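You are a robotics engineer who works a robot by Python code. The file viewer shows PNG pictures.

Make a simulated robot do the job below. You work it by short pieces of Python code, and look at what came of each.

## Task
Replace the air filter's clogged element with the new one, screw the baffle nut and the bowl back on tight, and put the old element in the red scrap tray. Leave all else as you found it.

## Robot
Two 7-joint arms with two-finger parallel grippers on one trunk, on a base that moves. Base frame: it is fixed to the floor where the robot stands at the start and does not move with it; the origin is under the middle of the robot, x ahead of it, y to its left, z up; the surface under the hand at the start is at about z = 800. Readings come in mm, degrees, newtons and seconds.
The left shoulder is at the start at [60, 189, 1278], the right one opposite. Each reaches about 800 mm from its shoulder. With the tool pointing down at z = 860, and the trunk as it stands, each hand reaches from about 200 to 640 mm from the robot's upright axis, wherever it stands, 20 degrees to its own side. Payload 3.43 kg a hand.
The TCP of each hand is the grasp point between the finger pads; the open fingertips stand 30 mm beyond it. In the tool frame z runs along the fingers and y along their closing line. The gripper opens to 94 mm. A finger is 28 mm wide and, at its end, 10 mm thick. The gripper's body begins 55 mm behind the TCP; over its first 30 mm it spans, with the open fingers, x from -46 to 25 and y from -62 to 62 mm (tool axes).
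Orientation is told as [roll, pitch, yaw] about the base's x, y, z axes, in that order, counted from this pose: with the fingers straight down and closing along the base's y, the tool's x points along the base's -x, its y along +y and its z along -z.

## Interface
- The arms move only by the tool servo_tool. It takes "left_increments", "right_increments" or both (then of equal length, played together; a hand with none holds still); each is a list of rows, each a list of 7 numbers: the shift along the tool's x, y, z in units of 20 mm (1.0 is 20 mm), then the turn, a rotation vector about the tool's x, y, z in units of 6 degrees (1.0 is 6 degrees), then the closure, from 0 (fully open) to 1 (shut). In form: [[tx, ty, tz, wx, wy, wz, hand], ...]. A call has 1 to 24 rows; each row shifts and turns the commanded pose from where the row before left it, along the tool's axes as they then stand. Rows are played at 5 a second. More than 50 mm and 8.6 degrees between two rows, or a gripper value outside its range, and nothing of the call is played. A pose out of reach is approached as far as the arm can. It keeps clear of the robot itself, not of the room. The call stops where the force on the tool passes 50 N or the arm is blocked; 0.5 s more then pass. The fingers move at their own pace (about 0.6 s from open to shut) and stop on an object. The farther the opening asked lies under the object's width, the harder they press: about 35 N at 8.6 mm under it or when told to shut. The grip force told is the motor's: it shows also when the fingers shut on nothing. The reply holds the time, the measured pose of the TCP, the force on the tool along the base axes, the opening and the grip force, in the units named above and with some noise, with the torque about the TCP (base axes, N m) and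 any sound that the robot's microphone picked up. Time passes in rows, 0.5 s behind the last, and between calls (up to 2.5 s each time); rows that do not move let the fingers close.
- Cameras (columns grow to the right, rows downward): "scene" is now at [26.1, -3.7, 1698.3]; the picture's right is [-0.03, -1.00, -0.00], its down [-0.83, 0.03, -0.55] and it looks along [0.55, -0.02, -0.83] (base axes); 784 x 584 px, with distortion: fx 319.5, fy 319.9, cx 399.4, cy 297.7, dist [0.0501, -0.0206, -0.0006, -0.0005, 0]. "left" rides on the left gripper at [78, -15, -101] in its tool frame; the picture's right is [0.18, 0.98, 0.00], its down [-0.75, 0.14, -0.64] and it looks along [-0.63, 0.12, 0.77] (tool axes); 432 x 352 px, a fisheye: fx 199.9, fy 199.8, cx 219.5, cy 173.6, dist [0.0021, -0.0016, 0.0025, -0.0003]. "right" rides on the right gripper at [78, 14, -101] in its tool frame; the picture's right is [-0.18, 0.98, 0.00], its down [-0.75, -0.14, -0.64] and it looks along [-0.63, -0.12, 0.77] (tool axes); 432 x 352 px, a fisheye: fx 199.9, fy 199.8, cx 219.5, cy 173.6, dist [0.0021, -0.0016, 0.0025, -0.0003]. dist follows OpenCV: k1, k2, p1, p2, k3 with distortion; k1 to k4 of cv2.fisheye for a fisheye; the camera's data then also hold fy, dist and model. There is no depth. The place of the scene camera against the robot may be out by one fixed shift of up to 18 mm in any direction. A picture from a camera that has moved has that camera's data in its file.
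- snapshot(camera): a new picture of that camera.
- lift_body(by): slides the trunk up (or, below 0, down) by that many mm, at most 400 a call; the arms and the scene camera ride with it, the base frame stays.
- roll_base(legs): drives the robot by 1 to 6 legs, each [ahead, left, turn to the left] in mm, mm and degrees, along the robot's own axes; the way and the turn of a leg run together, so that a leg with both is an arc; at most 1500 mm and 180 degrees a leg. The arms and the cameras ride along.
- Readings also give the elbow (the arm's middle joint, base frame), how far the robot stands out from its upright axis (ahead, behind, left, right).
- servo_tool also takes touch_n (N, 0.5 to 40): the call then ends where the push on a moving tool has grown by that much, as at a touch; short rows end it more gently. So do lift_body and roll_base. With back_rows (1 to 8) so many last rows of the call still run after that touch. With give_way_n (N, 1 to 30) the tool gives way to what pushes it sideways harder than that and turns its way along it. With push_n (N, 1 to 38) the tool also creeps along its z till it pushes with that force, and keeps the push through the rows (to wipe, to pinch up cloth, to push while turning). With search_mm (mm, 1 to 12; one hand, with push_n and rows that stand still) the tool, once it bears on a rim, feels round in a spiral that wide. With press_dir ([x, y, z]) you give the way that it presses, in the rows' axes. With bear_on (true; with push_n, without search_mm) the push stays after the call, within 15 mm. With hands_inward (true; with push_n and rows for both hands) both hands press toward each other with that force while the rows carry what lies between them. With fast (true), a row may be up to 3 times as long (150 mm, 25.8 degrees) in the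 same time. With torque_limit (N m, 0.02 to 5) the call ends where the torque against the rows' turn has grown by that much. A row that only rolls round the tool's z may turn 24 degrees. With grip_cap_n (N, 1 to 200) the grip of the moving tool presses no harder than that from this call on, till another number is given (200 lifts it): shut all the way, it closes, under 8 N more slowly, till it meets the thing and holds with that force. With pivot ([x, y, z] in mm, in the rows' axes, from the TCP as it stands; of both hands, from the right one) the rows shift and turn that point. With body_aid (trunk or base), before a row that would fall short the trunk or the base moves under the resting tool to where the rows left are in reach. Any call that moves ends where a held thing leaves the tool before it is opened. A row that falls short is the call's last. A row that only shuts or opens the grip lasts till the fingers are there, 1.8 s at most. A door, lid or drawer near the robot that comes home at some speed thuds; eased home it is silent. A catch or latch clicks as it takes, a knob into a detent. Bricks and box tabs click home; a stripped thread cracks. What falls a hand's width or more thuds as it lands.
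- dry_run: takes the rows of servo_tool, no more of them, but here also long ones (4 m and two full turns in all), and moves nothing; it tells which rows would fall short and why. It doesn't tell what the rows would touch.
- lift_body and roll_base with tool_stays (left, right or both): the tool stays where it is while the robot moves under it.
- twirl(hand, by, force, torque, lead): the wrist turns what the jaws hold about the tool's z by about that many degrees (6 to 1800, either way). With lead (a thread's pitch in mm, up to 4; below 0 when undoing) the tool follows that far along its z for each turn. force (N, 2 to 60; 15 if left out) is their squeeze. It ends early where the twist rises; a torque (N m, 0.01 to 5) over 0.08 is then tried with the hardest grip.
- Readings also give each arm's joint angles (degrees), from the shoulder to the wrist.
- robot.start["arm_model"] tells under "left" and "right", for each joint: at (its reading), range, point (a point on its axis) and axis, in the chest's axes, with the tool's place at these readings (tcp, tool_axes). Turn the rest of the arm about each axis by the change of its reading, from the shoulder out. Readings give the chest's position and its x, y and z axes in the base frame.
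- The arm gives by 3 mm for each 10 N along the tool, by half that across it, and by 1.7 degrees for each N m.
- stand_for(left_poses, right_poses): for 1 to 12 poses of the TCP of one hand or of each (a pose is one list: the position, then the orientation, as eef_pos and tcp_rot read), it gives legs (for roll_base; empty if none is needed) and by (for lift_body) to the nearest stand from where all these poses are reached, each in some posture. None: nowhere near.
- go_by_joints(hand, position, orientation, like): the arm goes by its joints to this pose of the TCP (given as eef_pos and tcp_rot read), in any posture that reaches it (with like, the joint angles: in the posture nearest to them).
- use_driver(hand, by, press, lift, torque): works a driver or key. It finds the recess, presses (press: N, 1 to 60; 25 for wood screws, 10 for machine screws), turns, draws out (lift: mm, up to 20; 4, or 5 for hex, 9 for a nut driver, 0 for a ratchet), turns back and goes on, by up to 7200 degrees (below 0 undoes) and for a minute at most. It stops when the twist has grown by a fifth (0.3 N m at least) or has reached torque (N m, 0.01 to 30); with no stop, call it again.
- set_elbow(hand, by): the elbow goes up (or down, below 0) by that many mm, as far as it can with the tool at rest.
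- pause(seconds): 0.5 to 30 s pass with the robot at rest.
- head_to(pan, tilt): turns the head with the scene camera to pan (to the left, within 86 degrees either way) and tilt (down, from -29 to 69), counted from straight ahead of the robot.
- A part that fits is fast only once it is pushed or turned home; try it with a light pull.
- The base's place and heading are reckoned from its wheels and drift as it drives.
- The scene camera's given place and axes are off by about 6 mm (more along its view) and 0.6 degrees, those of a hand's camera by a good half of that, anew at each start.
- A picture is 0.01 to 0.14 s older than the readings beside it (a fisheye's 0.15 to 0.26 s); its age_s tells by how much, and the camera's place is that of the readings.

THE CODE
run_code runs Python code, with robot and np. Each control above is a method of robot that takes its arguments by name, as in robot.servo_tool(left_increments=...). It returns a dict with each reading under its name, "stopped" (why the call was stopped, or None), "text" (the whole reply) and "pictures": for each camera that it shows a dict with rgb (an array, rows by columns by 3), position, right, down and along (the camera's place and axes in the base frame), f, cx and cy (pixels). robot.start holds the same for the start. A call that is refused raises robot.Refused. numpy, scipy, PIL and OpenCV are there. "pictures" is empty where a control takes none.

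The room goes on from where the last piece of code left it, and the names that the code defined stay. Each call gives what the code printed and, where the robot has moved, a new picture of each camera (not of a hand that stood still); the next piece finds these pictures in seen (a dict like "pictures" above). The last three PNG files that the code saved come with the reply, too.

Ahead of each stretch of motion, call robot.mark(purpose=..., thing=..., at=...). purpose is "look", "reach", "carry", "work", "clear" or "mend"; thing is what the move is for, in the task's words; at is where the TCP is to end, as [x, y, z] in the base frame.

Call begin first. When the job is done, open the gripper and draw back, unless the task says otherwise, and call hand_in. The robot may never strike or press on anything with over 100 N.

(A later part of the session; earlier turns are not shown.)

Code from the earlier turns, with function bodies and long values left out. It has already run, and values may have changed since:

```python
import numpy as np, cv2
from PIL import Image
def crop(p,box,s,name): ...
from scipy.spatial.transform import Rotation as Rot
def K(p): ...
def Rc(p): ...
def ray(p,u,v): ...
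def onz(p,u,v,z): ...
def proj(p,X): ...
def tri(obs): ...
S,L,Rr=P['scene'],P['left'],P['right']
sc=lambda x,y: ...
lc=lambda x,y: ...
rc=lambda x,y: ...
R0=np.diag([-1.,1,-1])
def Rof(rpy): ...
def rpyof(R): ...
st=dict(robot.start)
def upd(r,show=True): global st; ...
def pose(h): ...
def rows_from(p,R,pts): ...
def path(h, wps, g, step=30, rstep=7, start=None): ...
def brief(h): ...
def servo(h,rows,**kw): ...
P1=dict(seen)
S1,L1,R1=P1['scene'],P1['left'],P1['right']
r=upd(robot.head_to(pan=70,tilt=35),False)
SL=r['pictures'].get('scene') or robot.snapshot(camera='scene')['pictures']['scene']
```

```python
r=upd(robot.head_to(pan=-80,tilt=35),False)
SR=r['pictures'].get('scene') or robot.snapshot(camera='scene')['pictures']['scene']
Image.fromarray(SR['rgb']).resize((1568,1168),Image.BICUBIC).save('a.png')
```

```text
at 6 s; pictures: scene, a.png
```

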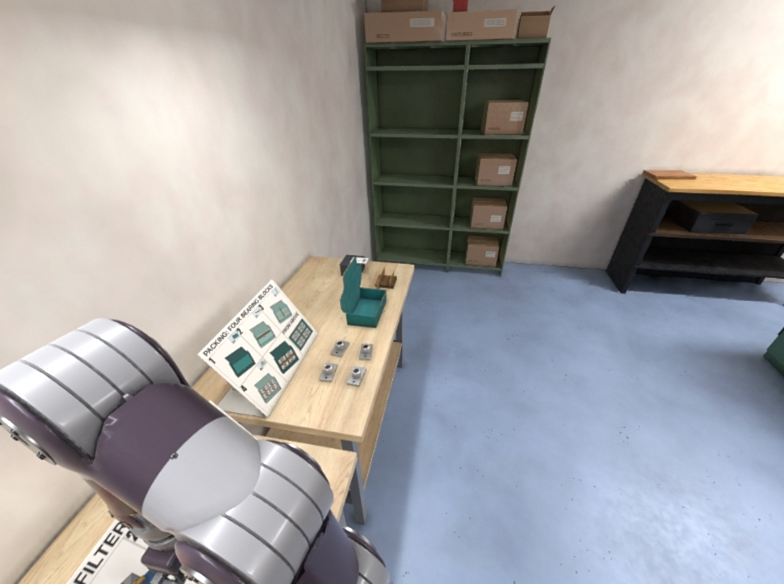

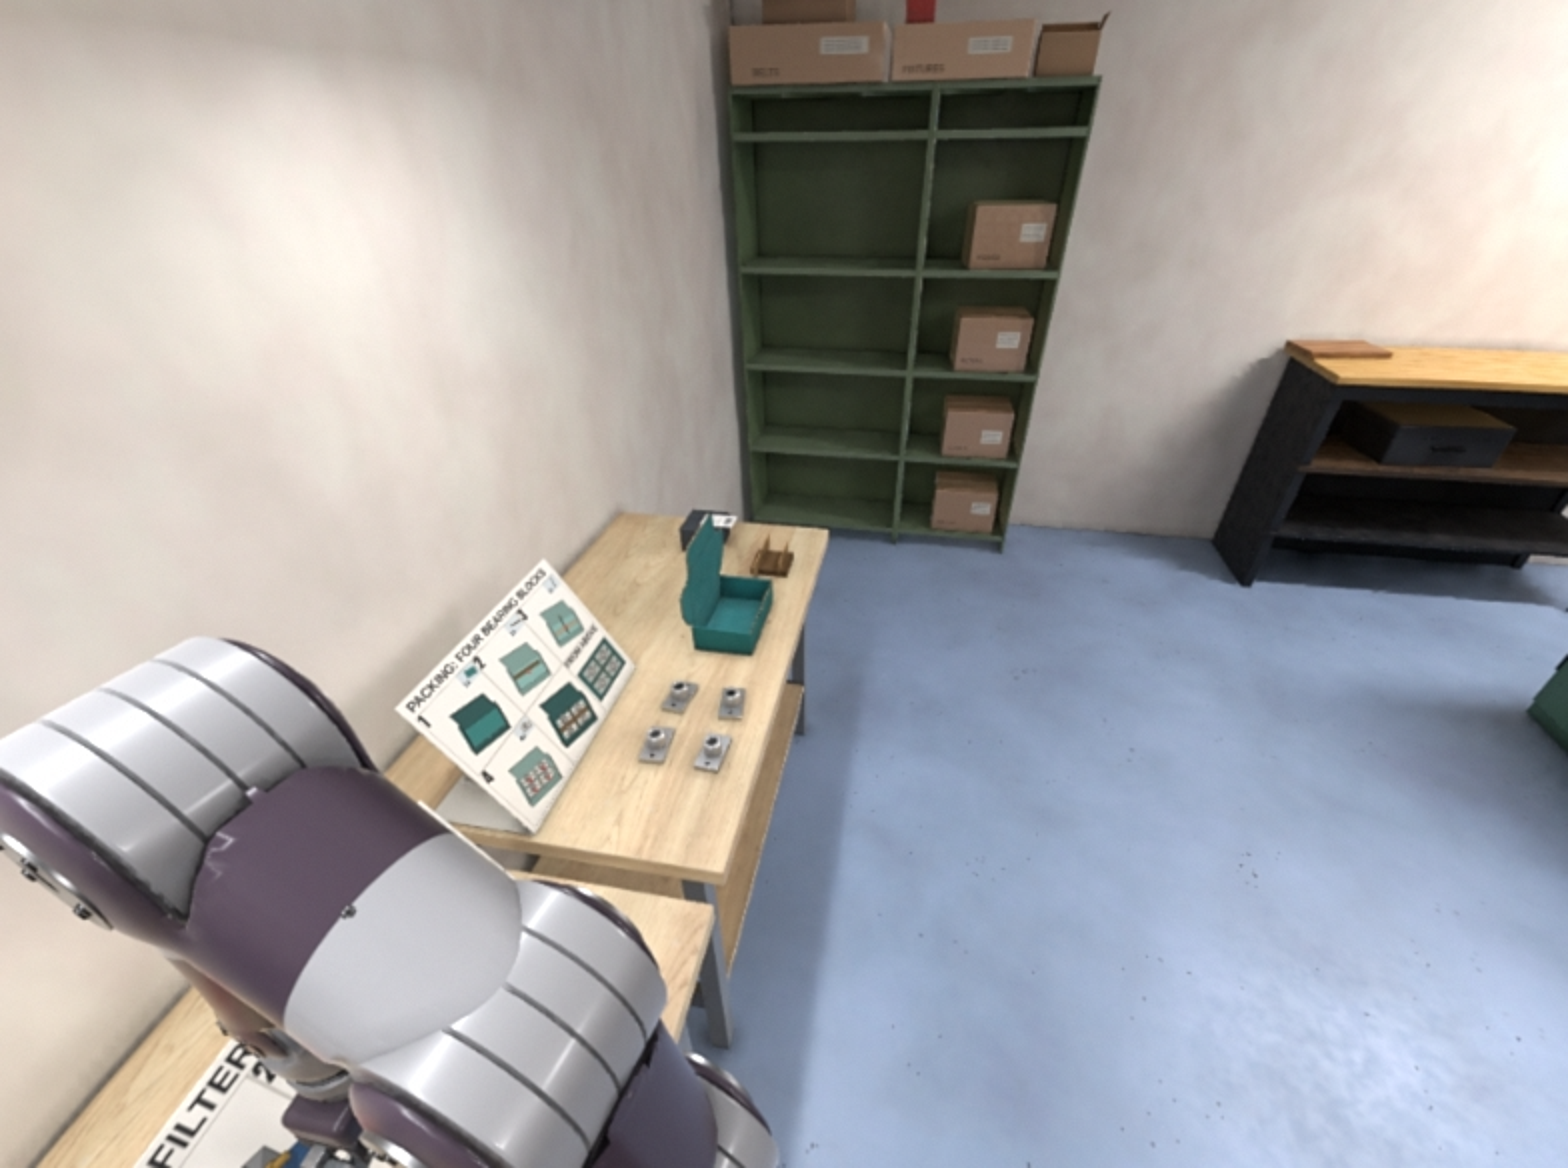

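```python
def ortho(p,z=803,xr=(230,980),yr=(-750,560),res=2.0):
    xs=np.arange(xr[1],xr[0],-res); ys=np.arange(yr[1],yr[0],-res)
    X,Y=np.meshgrid(xs,ys,indexing='ij'); pts=np.c_[X.ravel(),Y.ravel(),np.full(X.size,z)]
    uv=proj(p,pts); c=(pts-p['position'])@Rc(p)
    if p['model']!='fisheye': uv[(c[:,2]<=0)|(np.hypot(c[:,0],c[:,1])>1.6*c[:,2])]=-10
    uv=uv.reshape(*X.shape,2).astype(np.float32)
    return cv2.remap(p['rgb'],uv[...,0],uv[...,1],cv2.INTER_CUBIC)
ims=[ortho(p) for p in (S,S1,L,L1,Rr,R1,SL,SR)]
Image.fromarray(np.vstack([np.hstack(ims[i:i+2]) for i in (0,2,4,6)])).save('a.png')
```

```text
at 6 s; pictures: a.png
```

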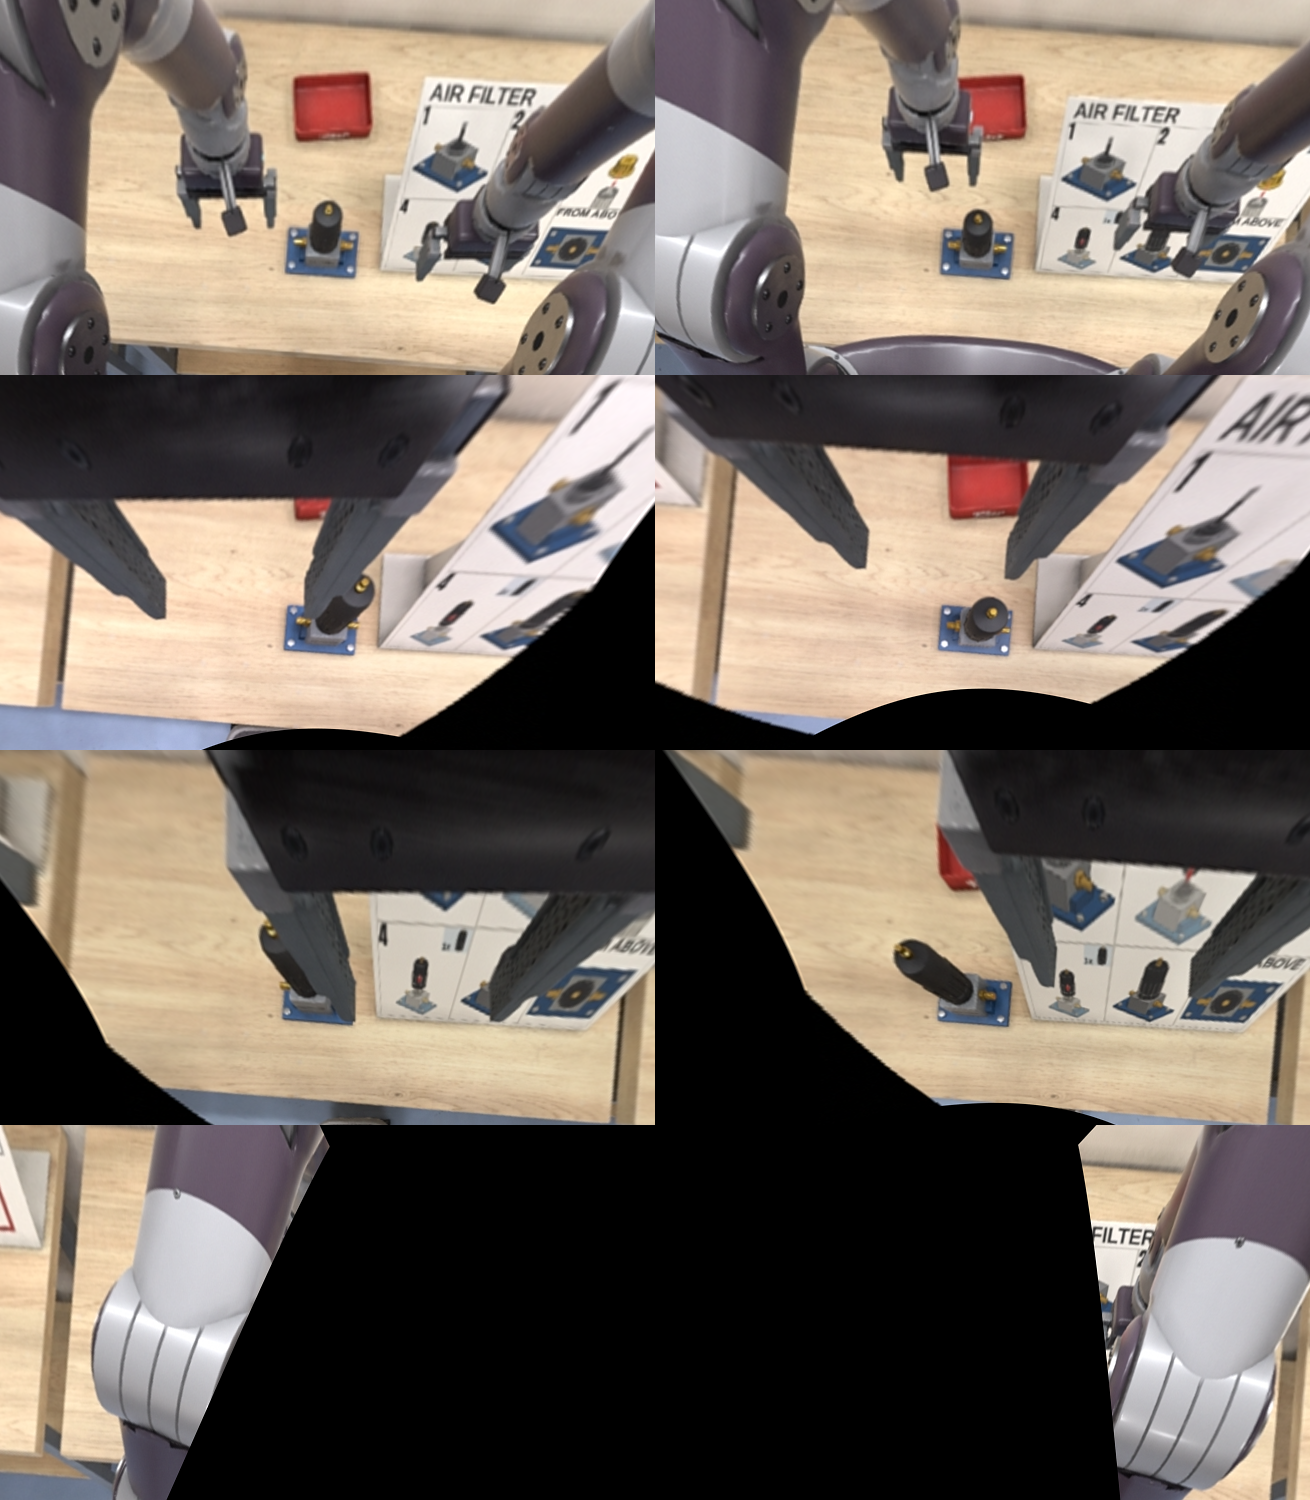

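```python
crop(SR,(180,240,430,460),5,'a.png')
crop(SR,(350,0,784,320),3,'b.png')
crop(L1,(0,30,170,230),6,'c.png')
```

```text
at 6 s; pictures: a.png, b.png, c.png
```

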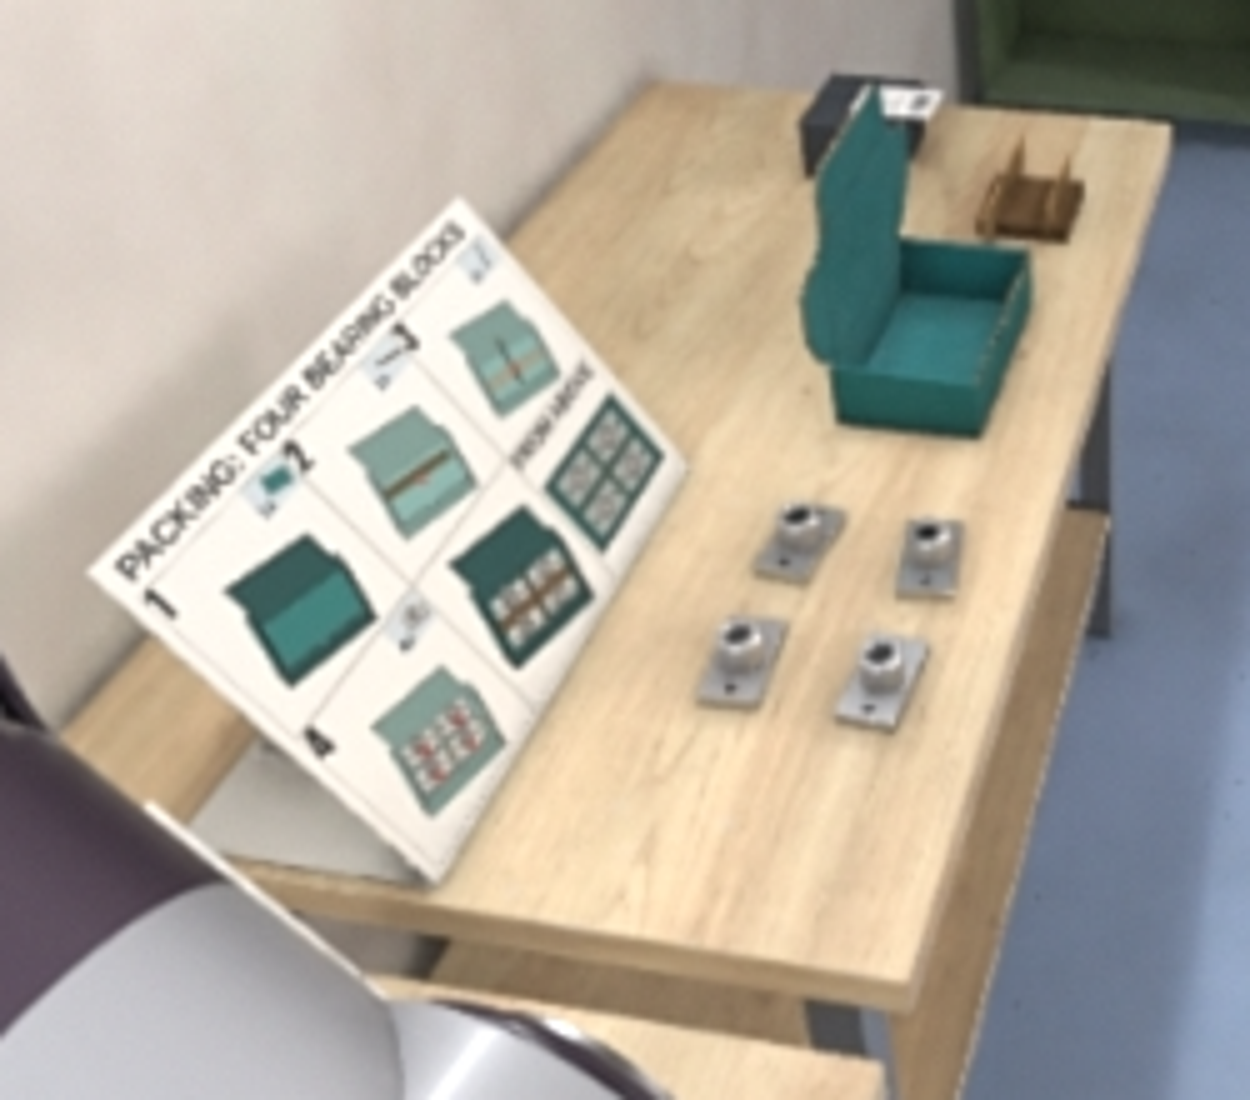

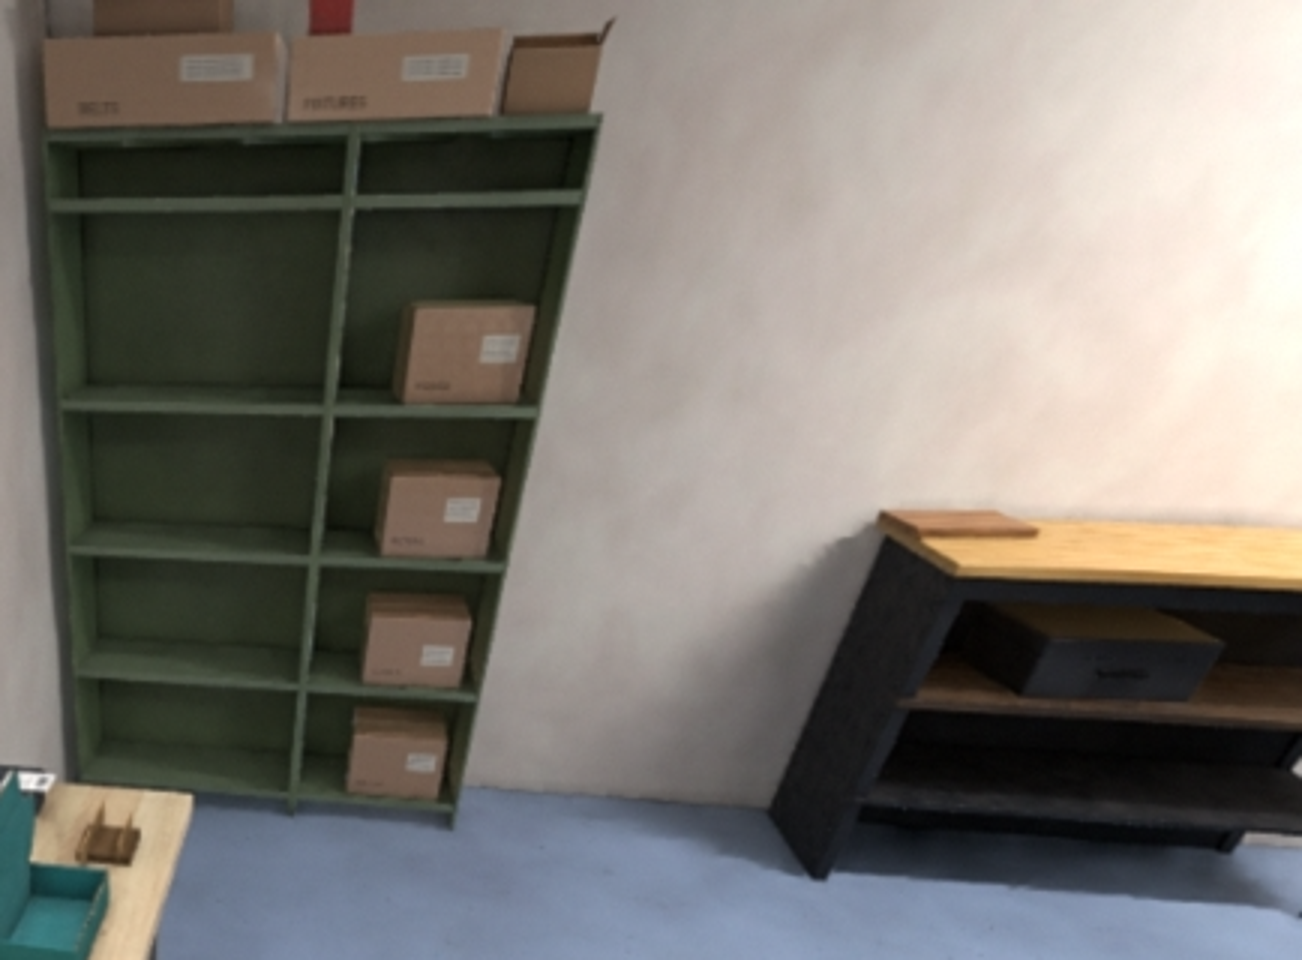

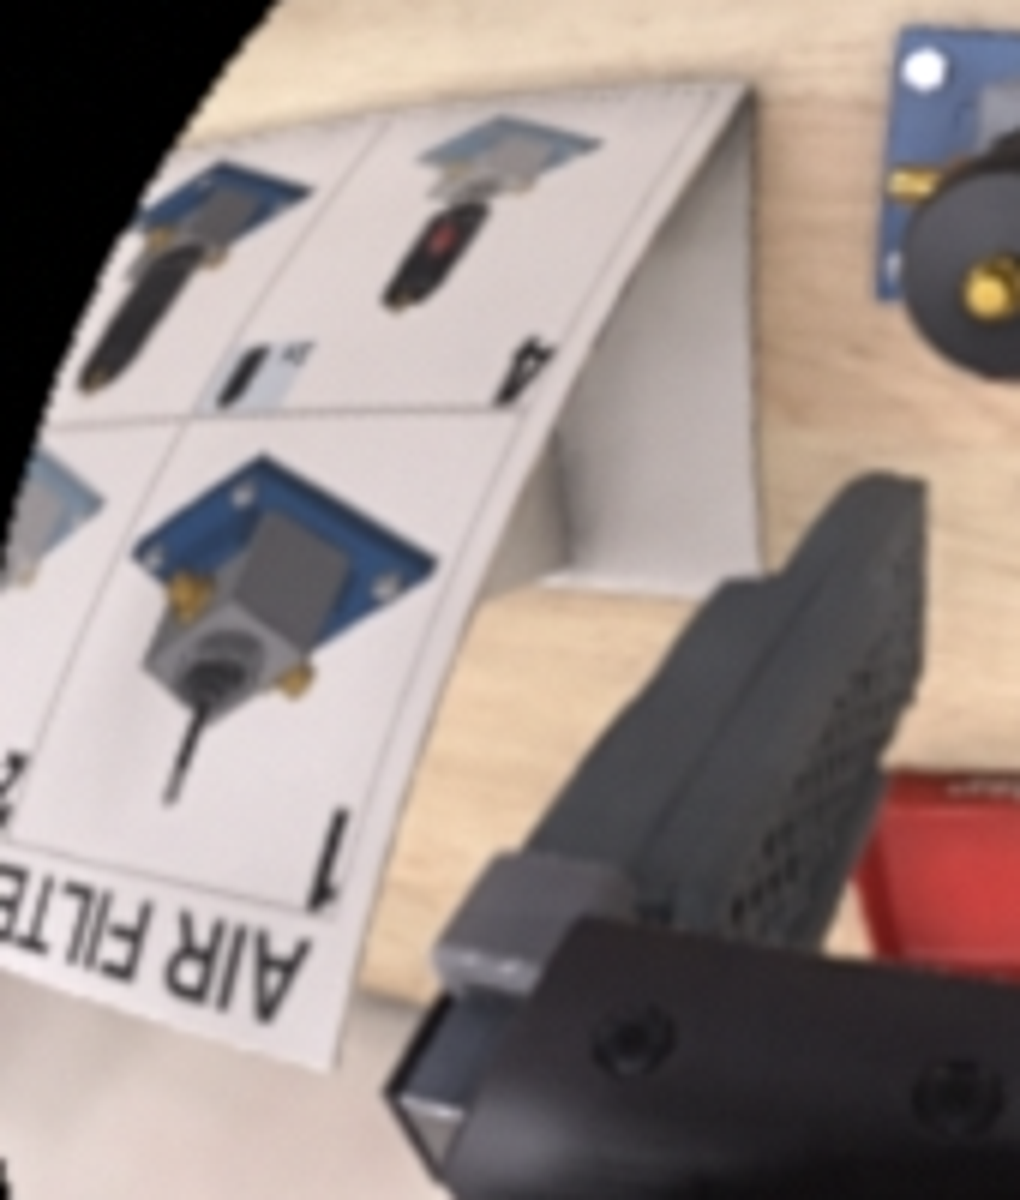

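```python
rows=path('left',[([710,-45,1050],[0,-25,-30])],0,step=35)
d=robot.dry_run(left_increments=rows); print(d['text'])
```

```text
every row is in reach
at 6 s; pictures: scene
```

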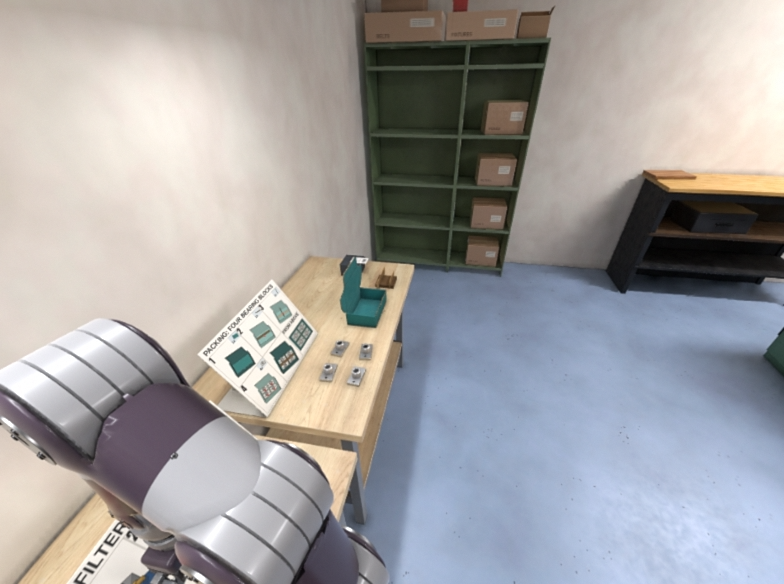

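```python
robot.mark(purpose='look',thing='new element',at=[710,-45,1050])
upd(robot.head_to(pan=-5,tilt=58),False)
r=servo('left',rows)
L2=robot.snapshot(camera='left')['pictures']['left']
crop(L2,(0,0,432,352),3,'a.png')
```

```text
stopped: None
left pos [707.5, -43.0, 1048.5] rot [0.1, -25.0, -29.9] F [0.7, -0.6, -0.5] T [0.02, 0.05, -0.02] open 94.0 grip 0.1 J [-11.1, 50.2, 17.0, 69.6, 18.2, 19.6, -30.5]
at 10 s; pictures: scene, left, a.png
```

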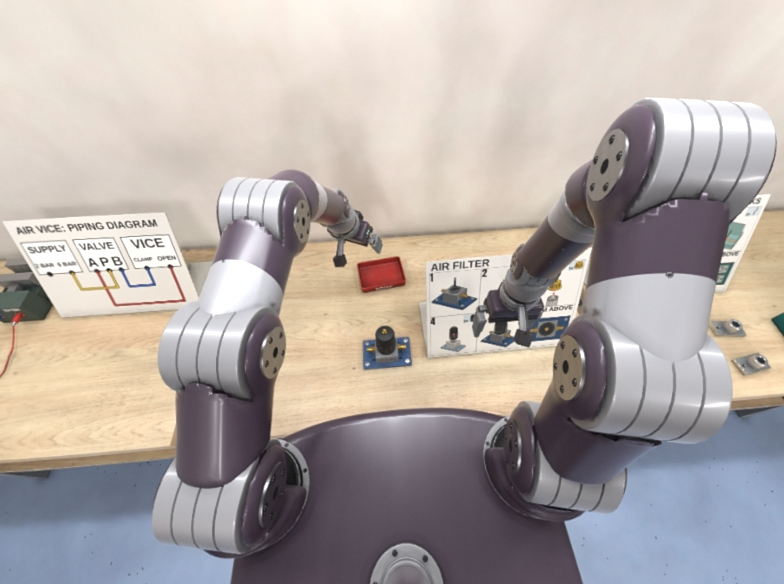

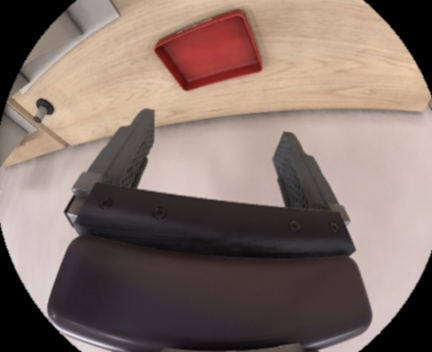

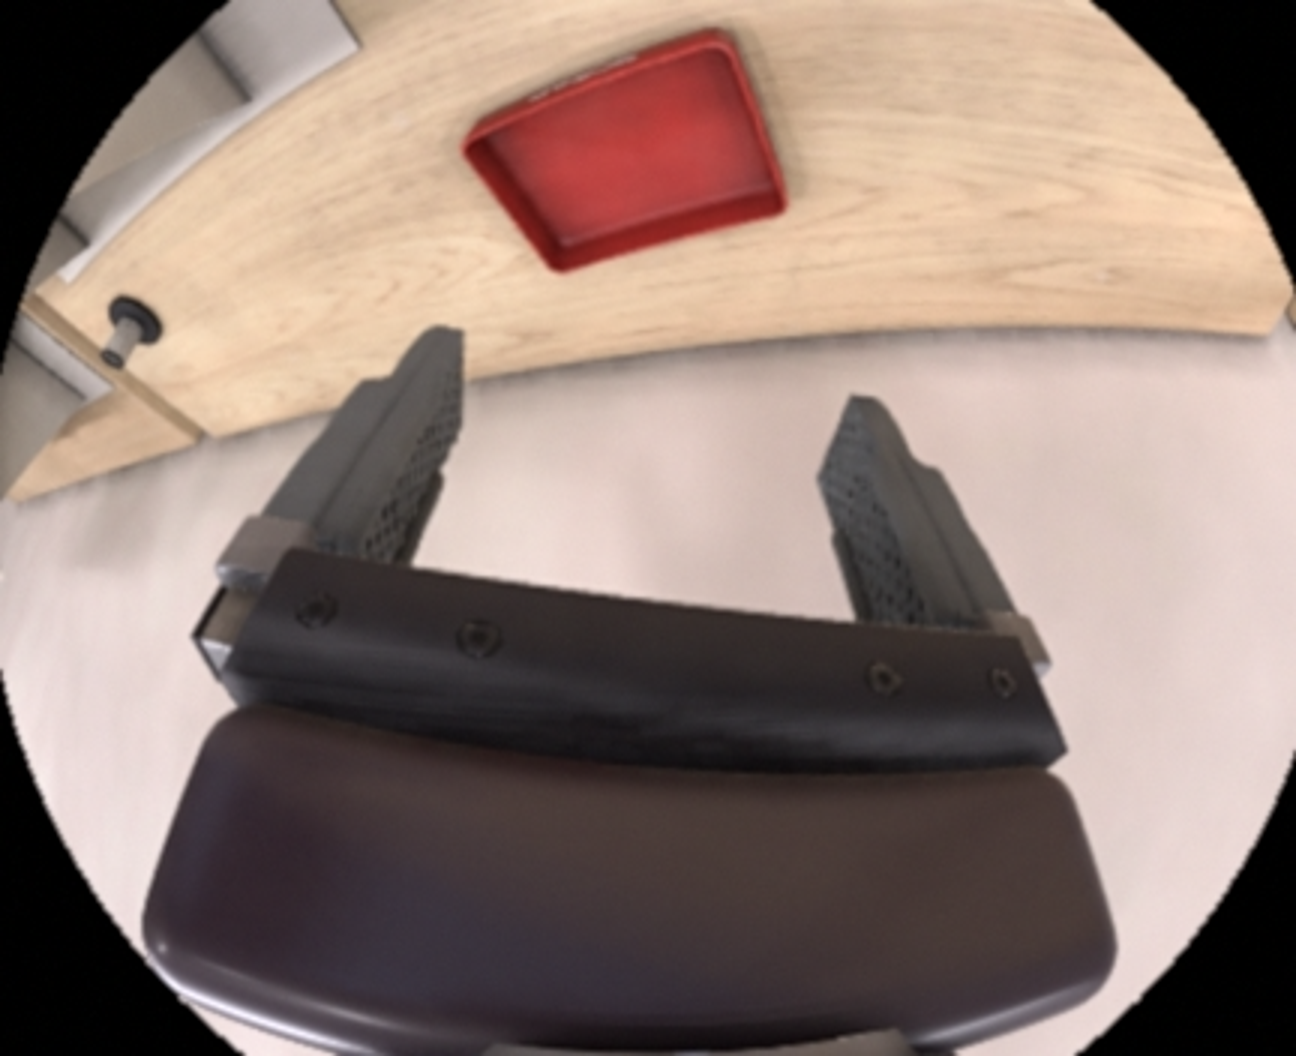

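```python
S2=seen['scene']
crop(L2,(0,60,110,170),10,'a.png')
for z in (800,805,810): print('stand',onz(L2,135/3,320/3,z))
c=onz(L2,135/3,320/3,806)
for z in (860,870,880,890,900): print(z,proj(L2,[c[0],c[1],z]))
print('board base corners',onz(L2,358/3,47/3,805),onz(L2,68/3,280/3,805))
print('bench corner',onz(L2,215/3,437/3,803),onz(L2,42/3,293/3,803))
crop(S2,(400,220,640,380),5,'b.png')
crop(L2,(0,0,140,120),8,'c.png')
```

```text
stand [ 683.2 -596.   800. ]
stand [ 681.9 -586.3  805. ]
stand [ 680.6 -576.7  810. ]
860 [[ 36.2 121.7]]
870 [[ 34.5 124.6]]
880 [[ 32.9 127.6]]
890 [[ 31.3 130.6]]
900 [[ 29.7 133.7]]
board base corners [ 625.7 -200.3  805. ] [ 597.7 -611.8  805. ]
bench corner [ 869.8 -707.5  803. ] [ 580.2 -677.6  803. ]
at 10 s; pictures: a.png, b.png, c.png
```

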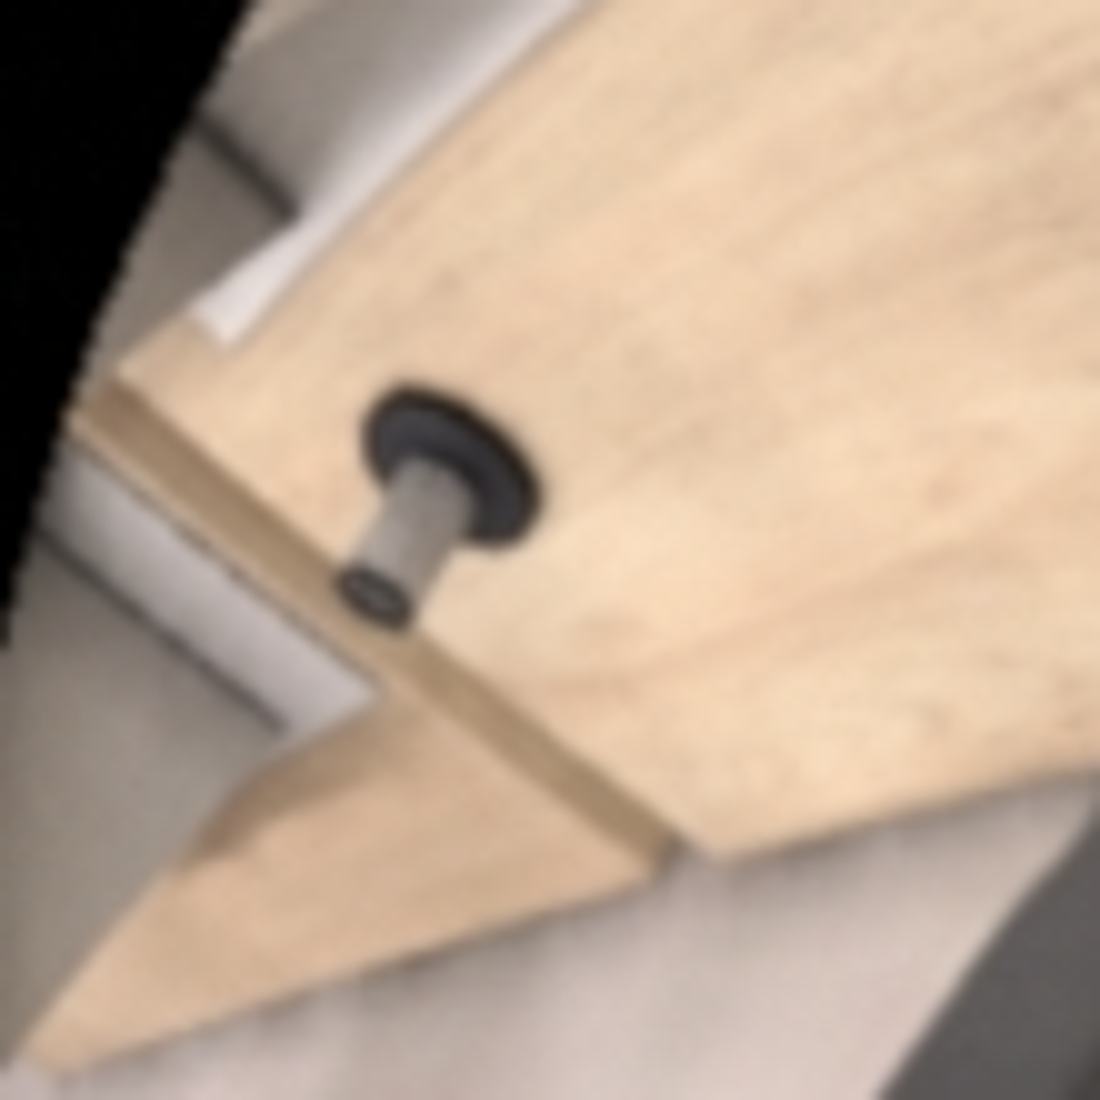

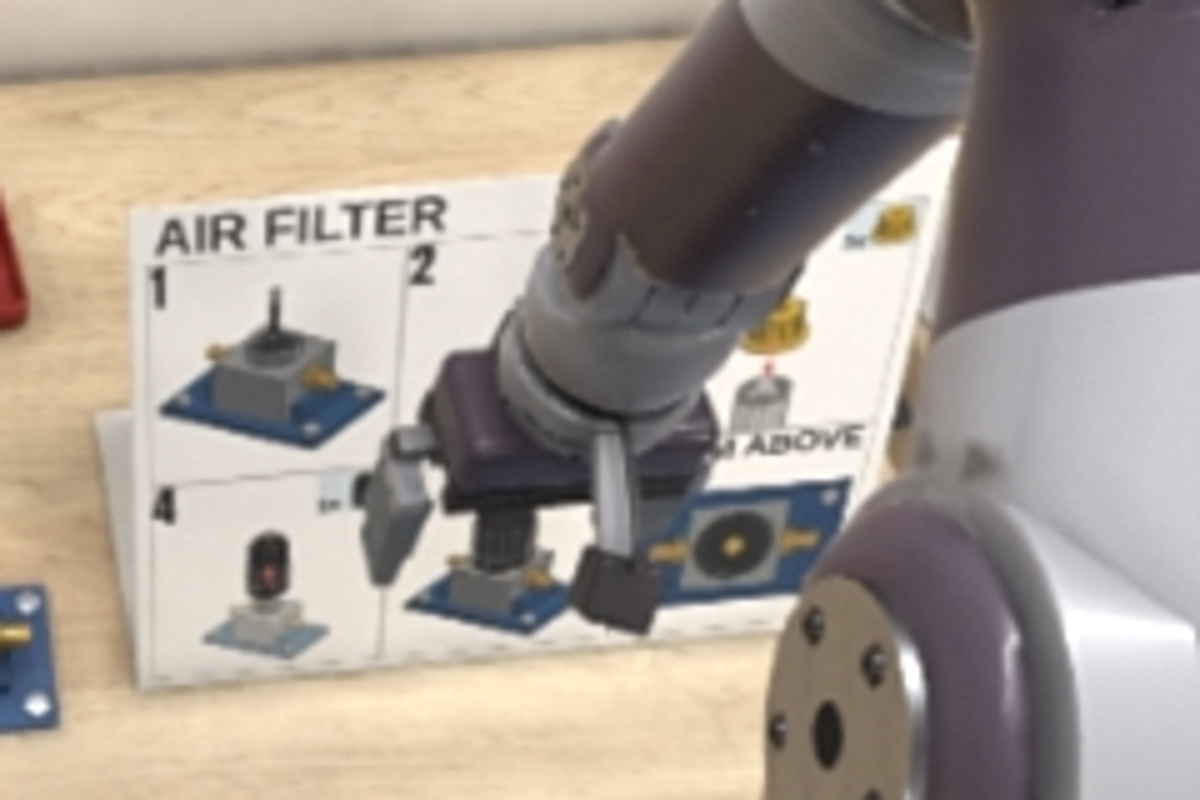

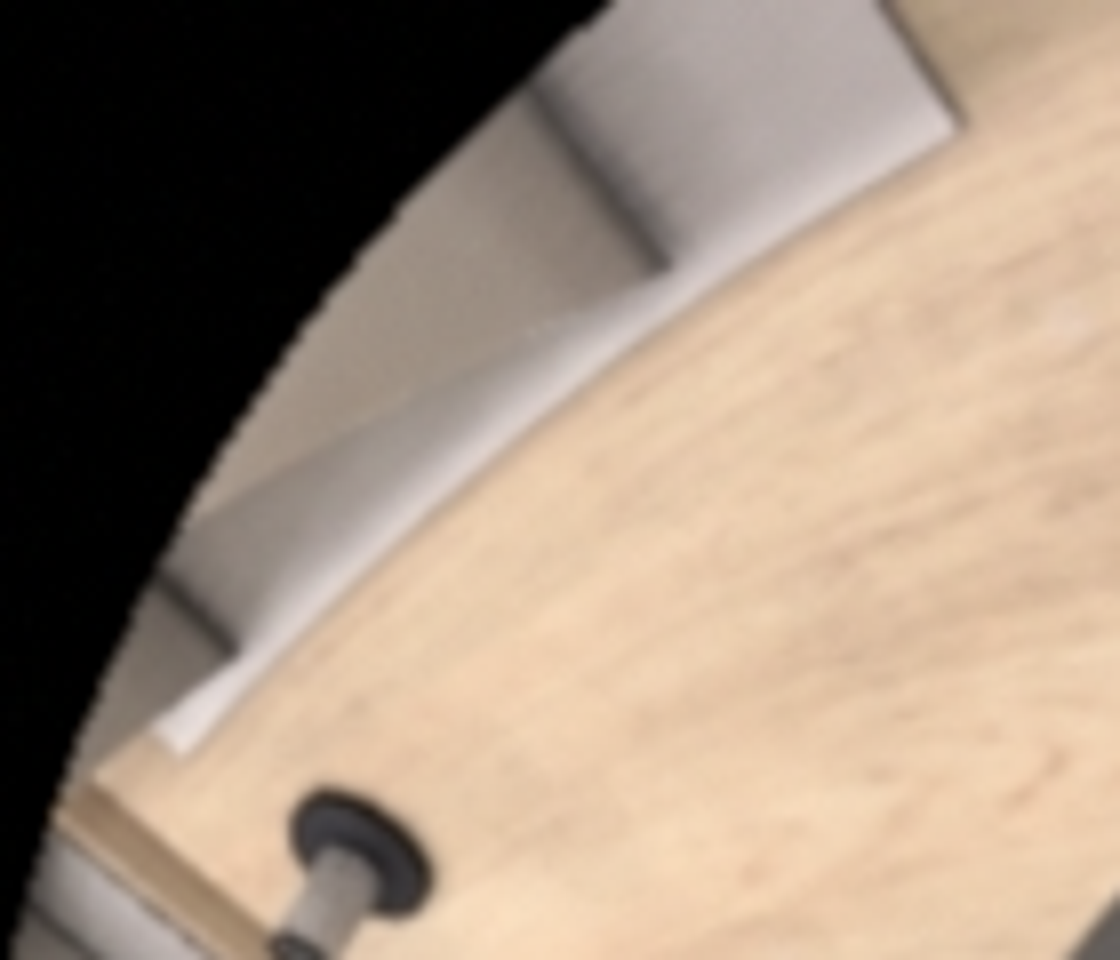

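```python
f=lambda x0,y0,s:(lambda x,y:(x0+x/s-.5,y0+y/s-.5))
s1=f(270,230,3.5); s2=f(400,220,5); sr=f(180,240,5); l1=f(0,30,6); r1=f(0,20,3); l2=f(0,60,10)
print('board TL',tri([(S1,*s1(586,152)),(S2,*s2(131,211)),(L1,*l1(335,1070))]))
print('board TR',tri([(S2,*s2(962,138)),(SR,*sr(150,805)),(S1,*s1(1185,125))]))
print('board BL',tri([(S2,*s2(138,690)),(S1,*s1(580,487)),(L1,*l1(750,82)),(R1,*r1(882,203))]))
print('board BR',onz(R1,*r1(305,323),803))
print('nb board BL',tri([(SR,*sr(435,885)),(R1,*r1(270,482))]))
print('nb board BR',tri([(SR,*sr(688,466)),(R1,*r1(82,513))]))
print('nb board TR',tri([(SR,*sr(460,198)),(R1,*r1(65,735))]))
for z in (1060,1080,1100): print('nb TL',onz(SR,*sr(88,570),z))
print('nb base corner',onz(L2,*l2(385,692),828))
print('nb bench corner',tri([(SR,*sr(912,978)),(R1,*r1(125,172))]))
print('bench corner',tri([(SR,*sr(885,1065)),(R1,*r1(163,147))]))
print('nb leg foot',onz(SR,360,523,0),'far leg foot',onz(SR,400,368,0))
for z in (150,200,250,300): print('shelf',z,onz(SR,364,490,z),onz(SR,402,343,z),onz(S,318.5,421,z),onz(S,536,429,z))
crop(SR,(280,400,420,584),6,'a.png')
crop(S,(0,380,784,470),2,'b.png')
crop(SL,(330,330,520,584),4,'c.png')
```

```text
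board TL (array([ 590.5, -207. , 1062.9]), [array([ 0.3, -0.2]), array([-0.3,  0. ]), array([-0.1, -0.4])])
board TR (array([ 540.6, -603.9, 1093.9]), [array([0.1, 1.6]), array([-2.4, -1.9]), array([-0.6,  1.3])])
board BL (array([ 435.8, -196.1,  812.7]), [array([-0.6, -0.2]), array([-1. , -0.1]), array([-2. ,  1.4]), array([-0.9, -2. ])])
board BR [ 413.9 -612.   803. ]
nb board BL (array([ 540.7, -758.8,  801.9]), [array([-1.1, -0.3]), array([-0.5, -1.1])])
nb board BR (array([  511., -1195.,   787.]), [array([-0.2, -0.1]), array([-0.1, -0.2])])
nb board TR (array([  656.4, -1193.4,  1057.9]), [array([-0.5, -0.1]), array([-0.3, -0.4])])
nb TL [ 688.3 -773.5 1060. ]
nb TL [ 669.  -755.2 1080. ]
nb TL [ 649.6 -737.  1100. ]
nb base corner [ 715.9 -698.6  828. ]
nb bench corner (array([ 218.5, -743.1,  772.1]), [array([-0.4, -0.6]), array([ 0.3, -0.8])])
bench corner (array([ 224. , -685.5,  773.5]), [array([-0.5, -1. ]), array([ 0.6, -1.3])])
nb leg foot [ 282.5 -777.6    0. ] far leg foot [  193.1 -1744.9     0. ]
shelf 150 [ 269.7 -853.6  150. ] [  189.2 -1845.1   150. ] [382.9 356.8 150. ] [ 317.  -630.6  150. ]
shelf 200 [ 262.4 -831.6  200. ] [  184.4 -1791.9   200. ] [371.3 345.2 200. ] [ 307.6 -610.3  200. ]
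shelf 250 [ 255.  -809.7  250. ] [  179.6 -1738.6   250. ] [359.8 333.6 250. ] [ 298.2 -590.1  250. ]
shelf 300 [ 247.6 -787.7  300. ] [  174.7 -1685.4   300. ] [348.3 321.9 300. ] [ 288.8 -569.8  300. ]
at 10 s; pictures: a.png, b.png, c.png
```

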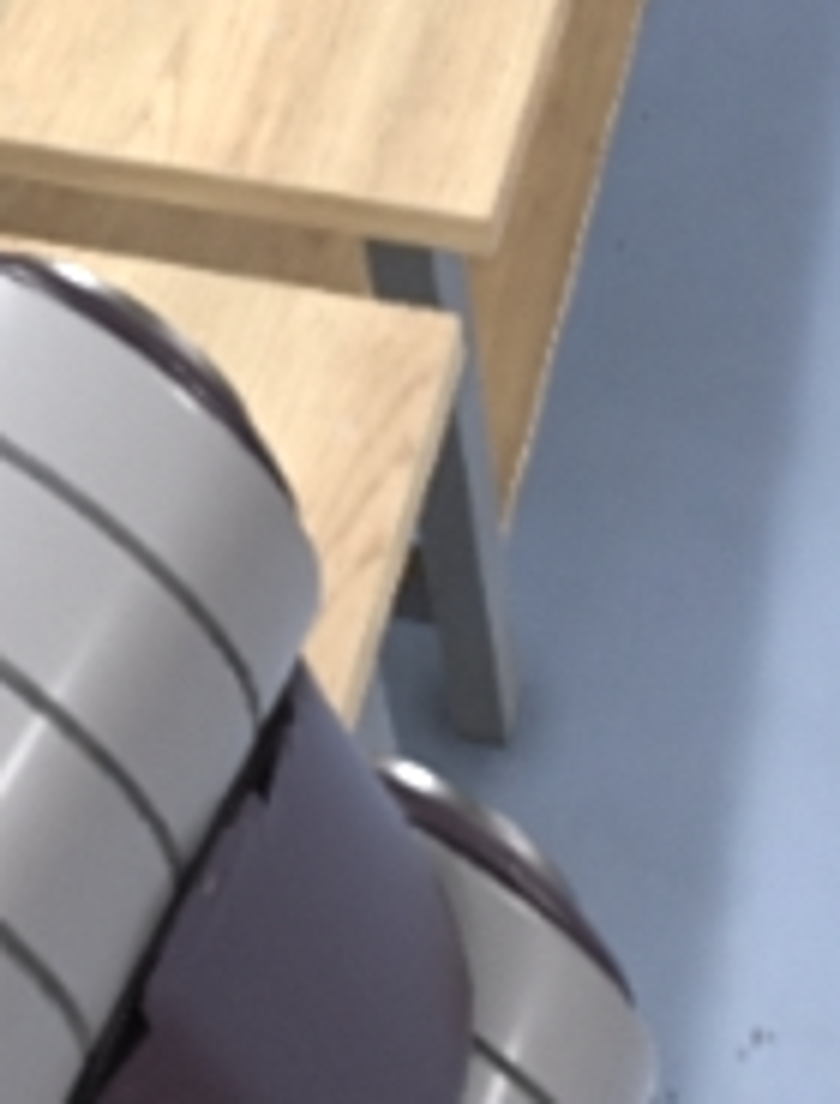

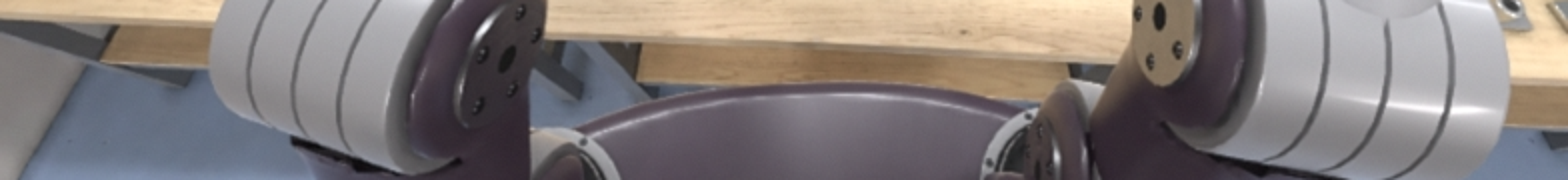

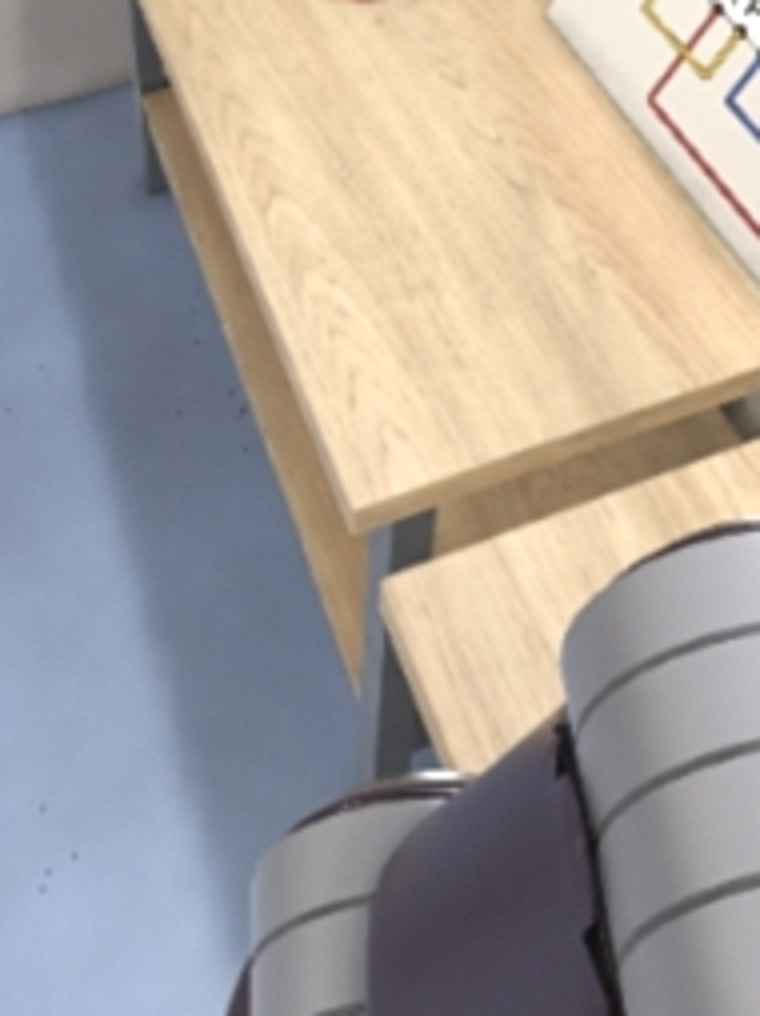

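```python
a=np.radians(-4.2); U=np.array([np.cos(a),np.sin(a),0]); V=np.array([-np.sin(a),np.cos(a),0])
def W(u,v,z): return U*u+V*v+np.array([0,0,z])
def UV(p): return np.array([np.dot(p,U),np.dot(p,V),p[2]])
tgt=W(420,130,1075)
rows=path('left',[(tgt,[0,0,-50])],0,step=40)
print(robot.dry_run(left_increments=rows)['text'])
robot.mark(purpose='clear',thing='left hand',at=list(tgt))
r=servo('left',rows)
L3=robot.snapshot(camera='left')['pictures']['left']
crop(L3,(0,0,432,352),3,'a.png')
```

```text
every row is in reach
stopped: None
left pos [429.3, 95.5, 1076.4] rot [0.0, -0.5, -50.3] F [0.4, 0.9, 0.3] T [-0.02, -0.02, 0.01] open 94.0 grip 0.1 J [-2.5, 9.3, 32.8, 120.1, 1.2, 17.4, -44.8]
at 12 s; pictures: scene, left, a.png
```

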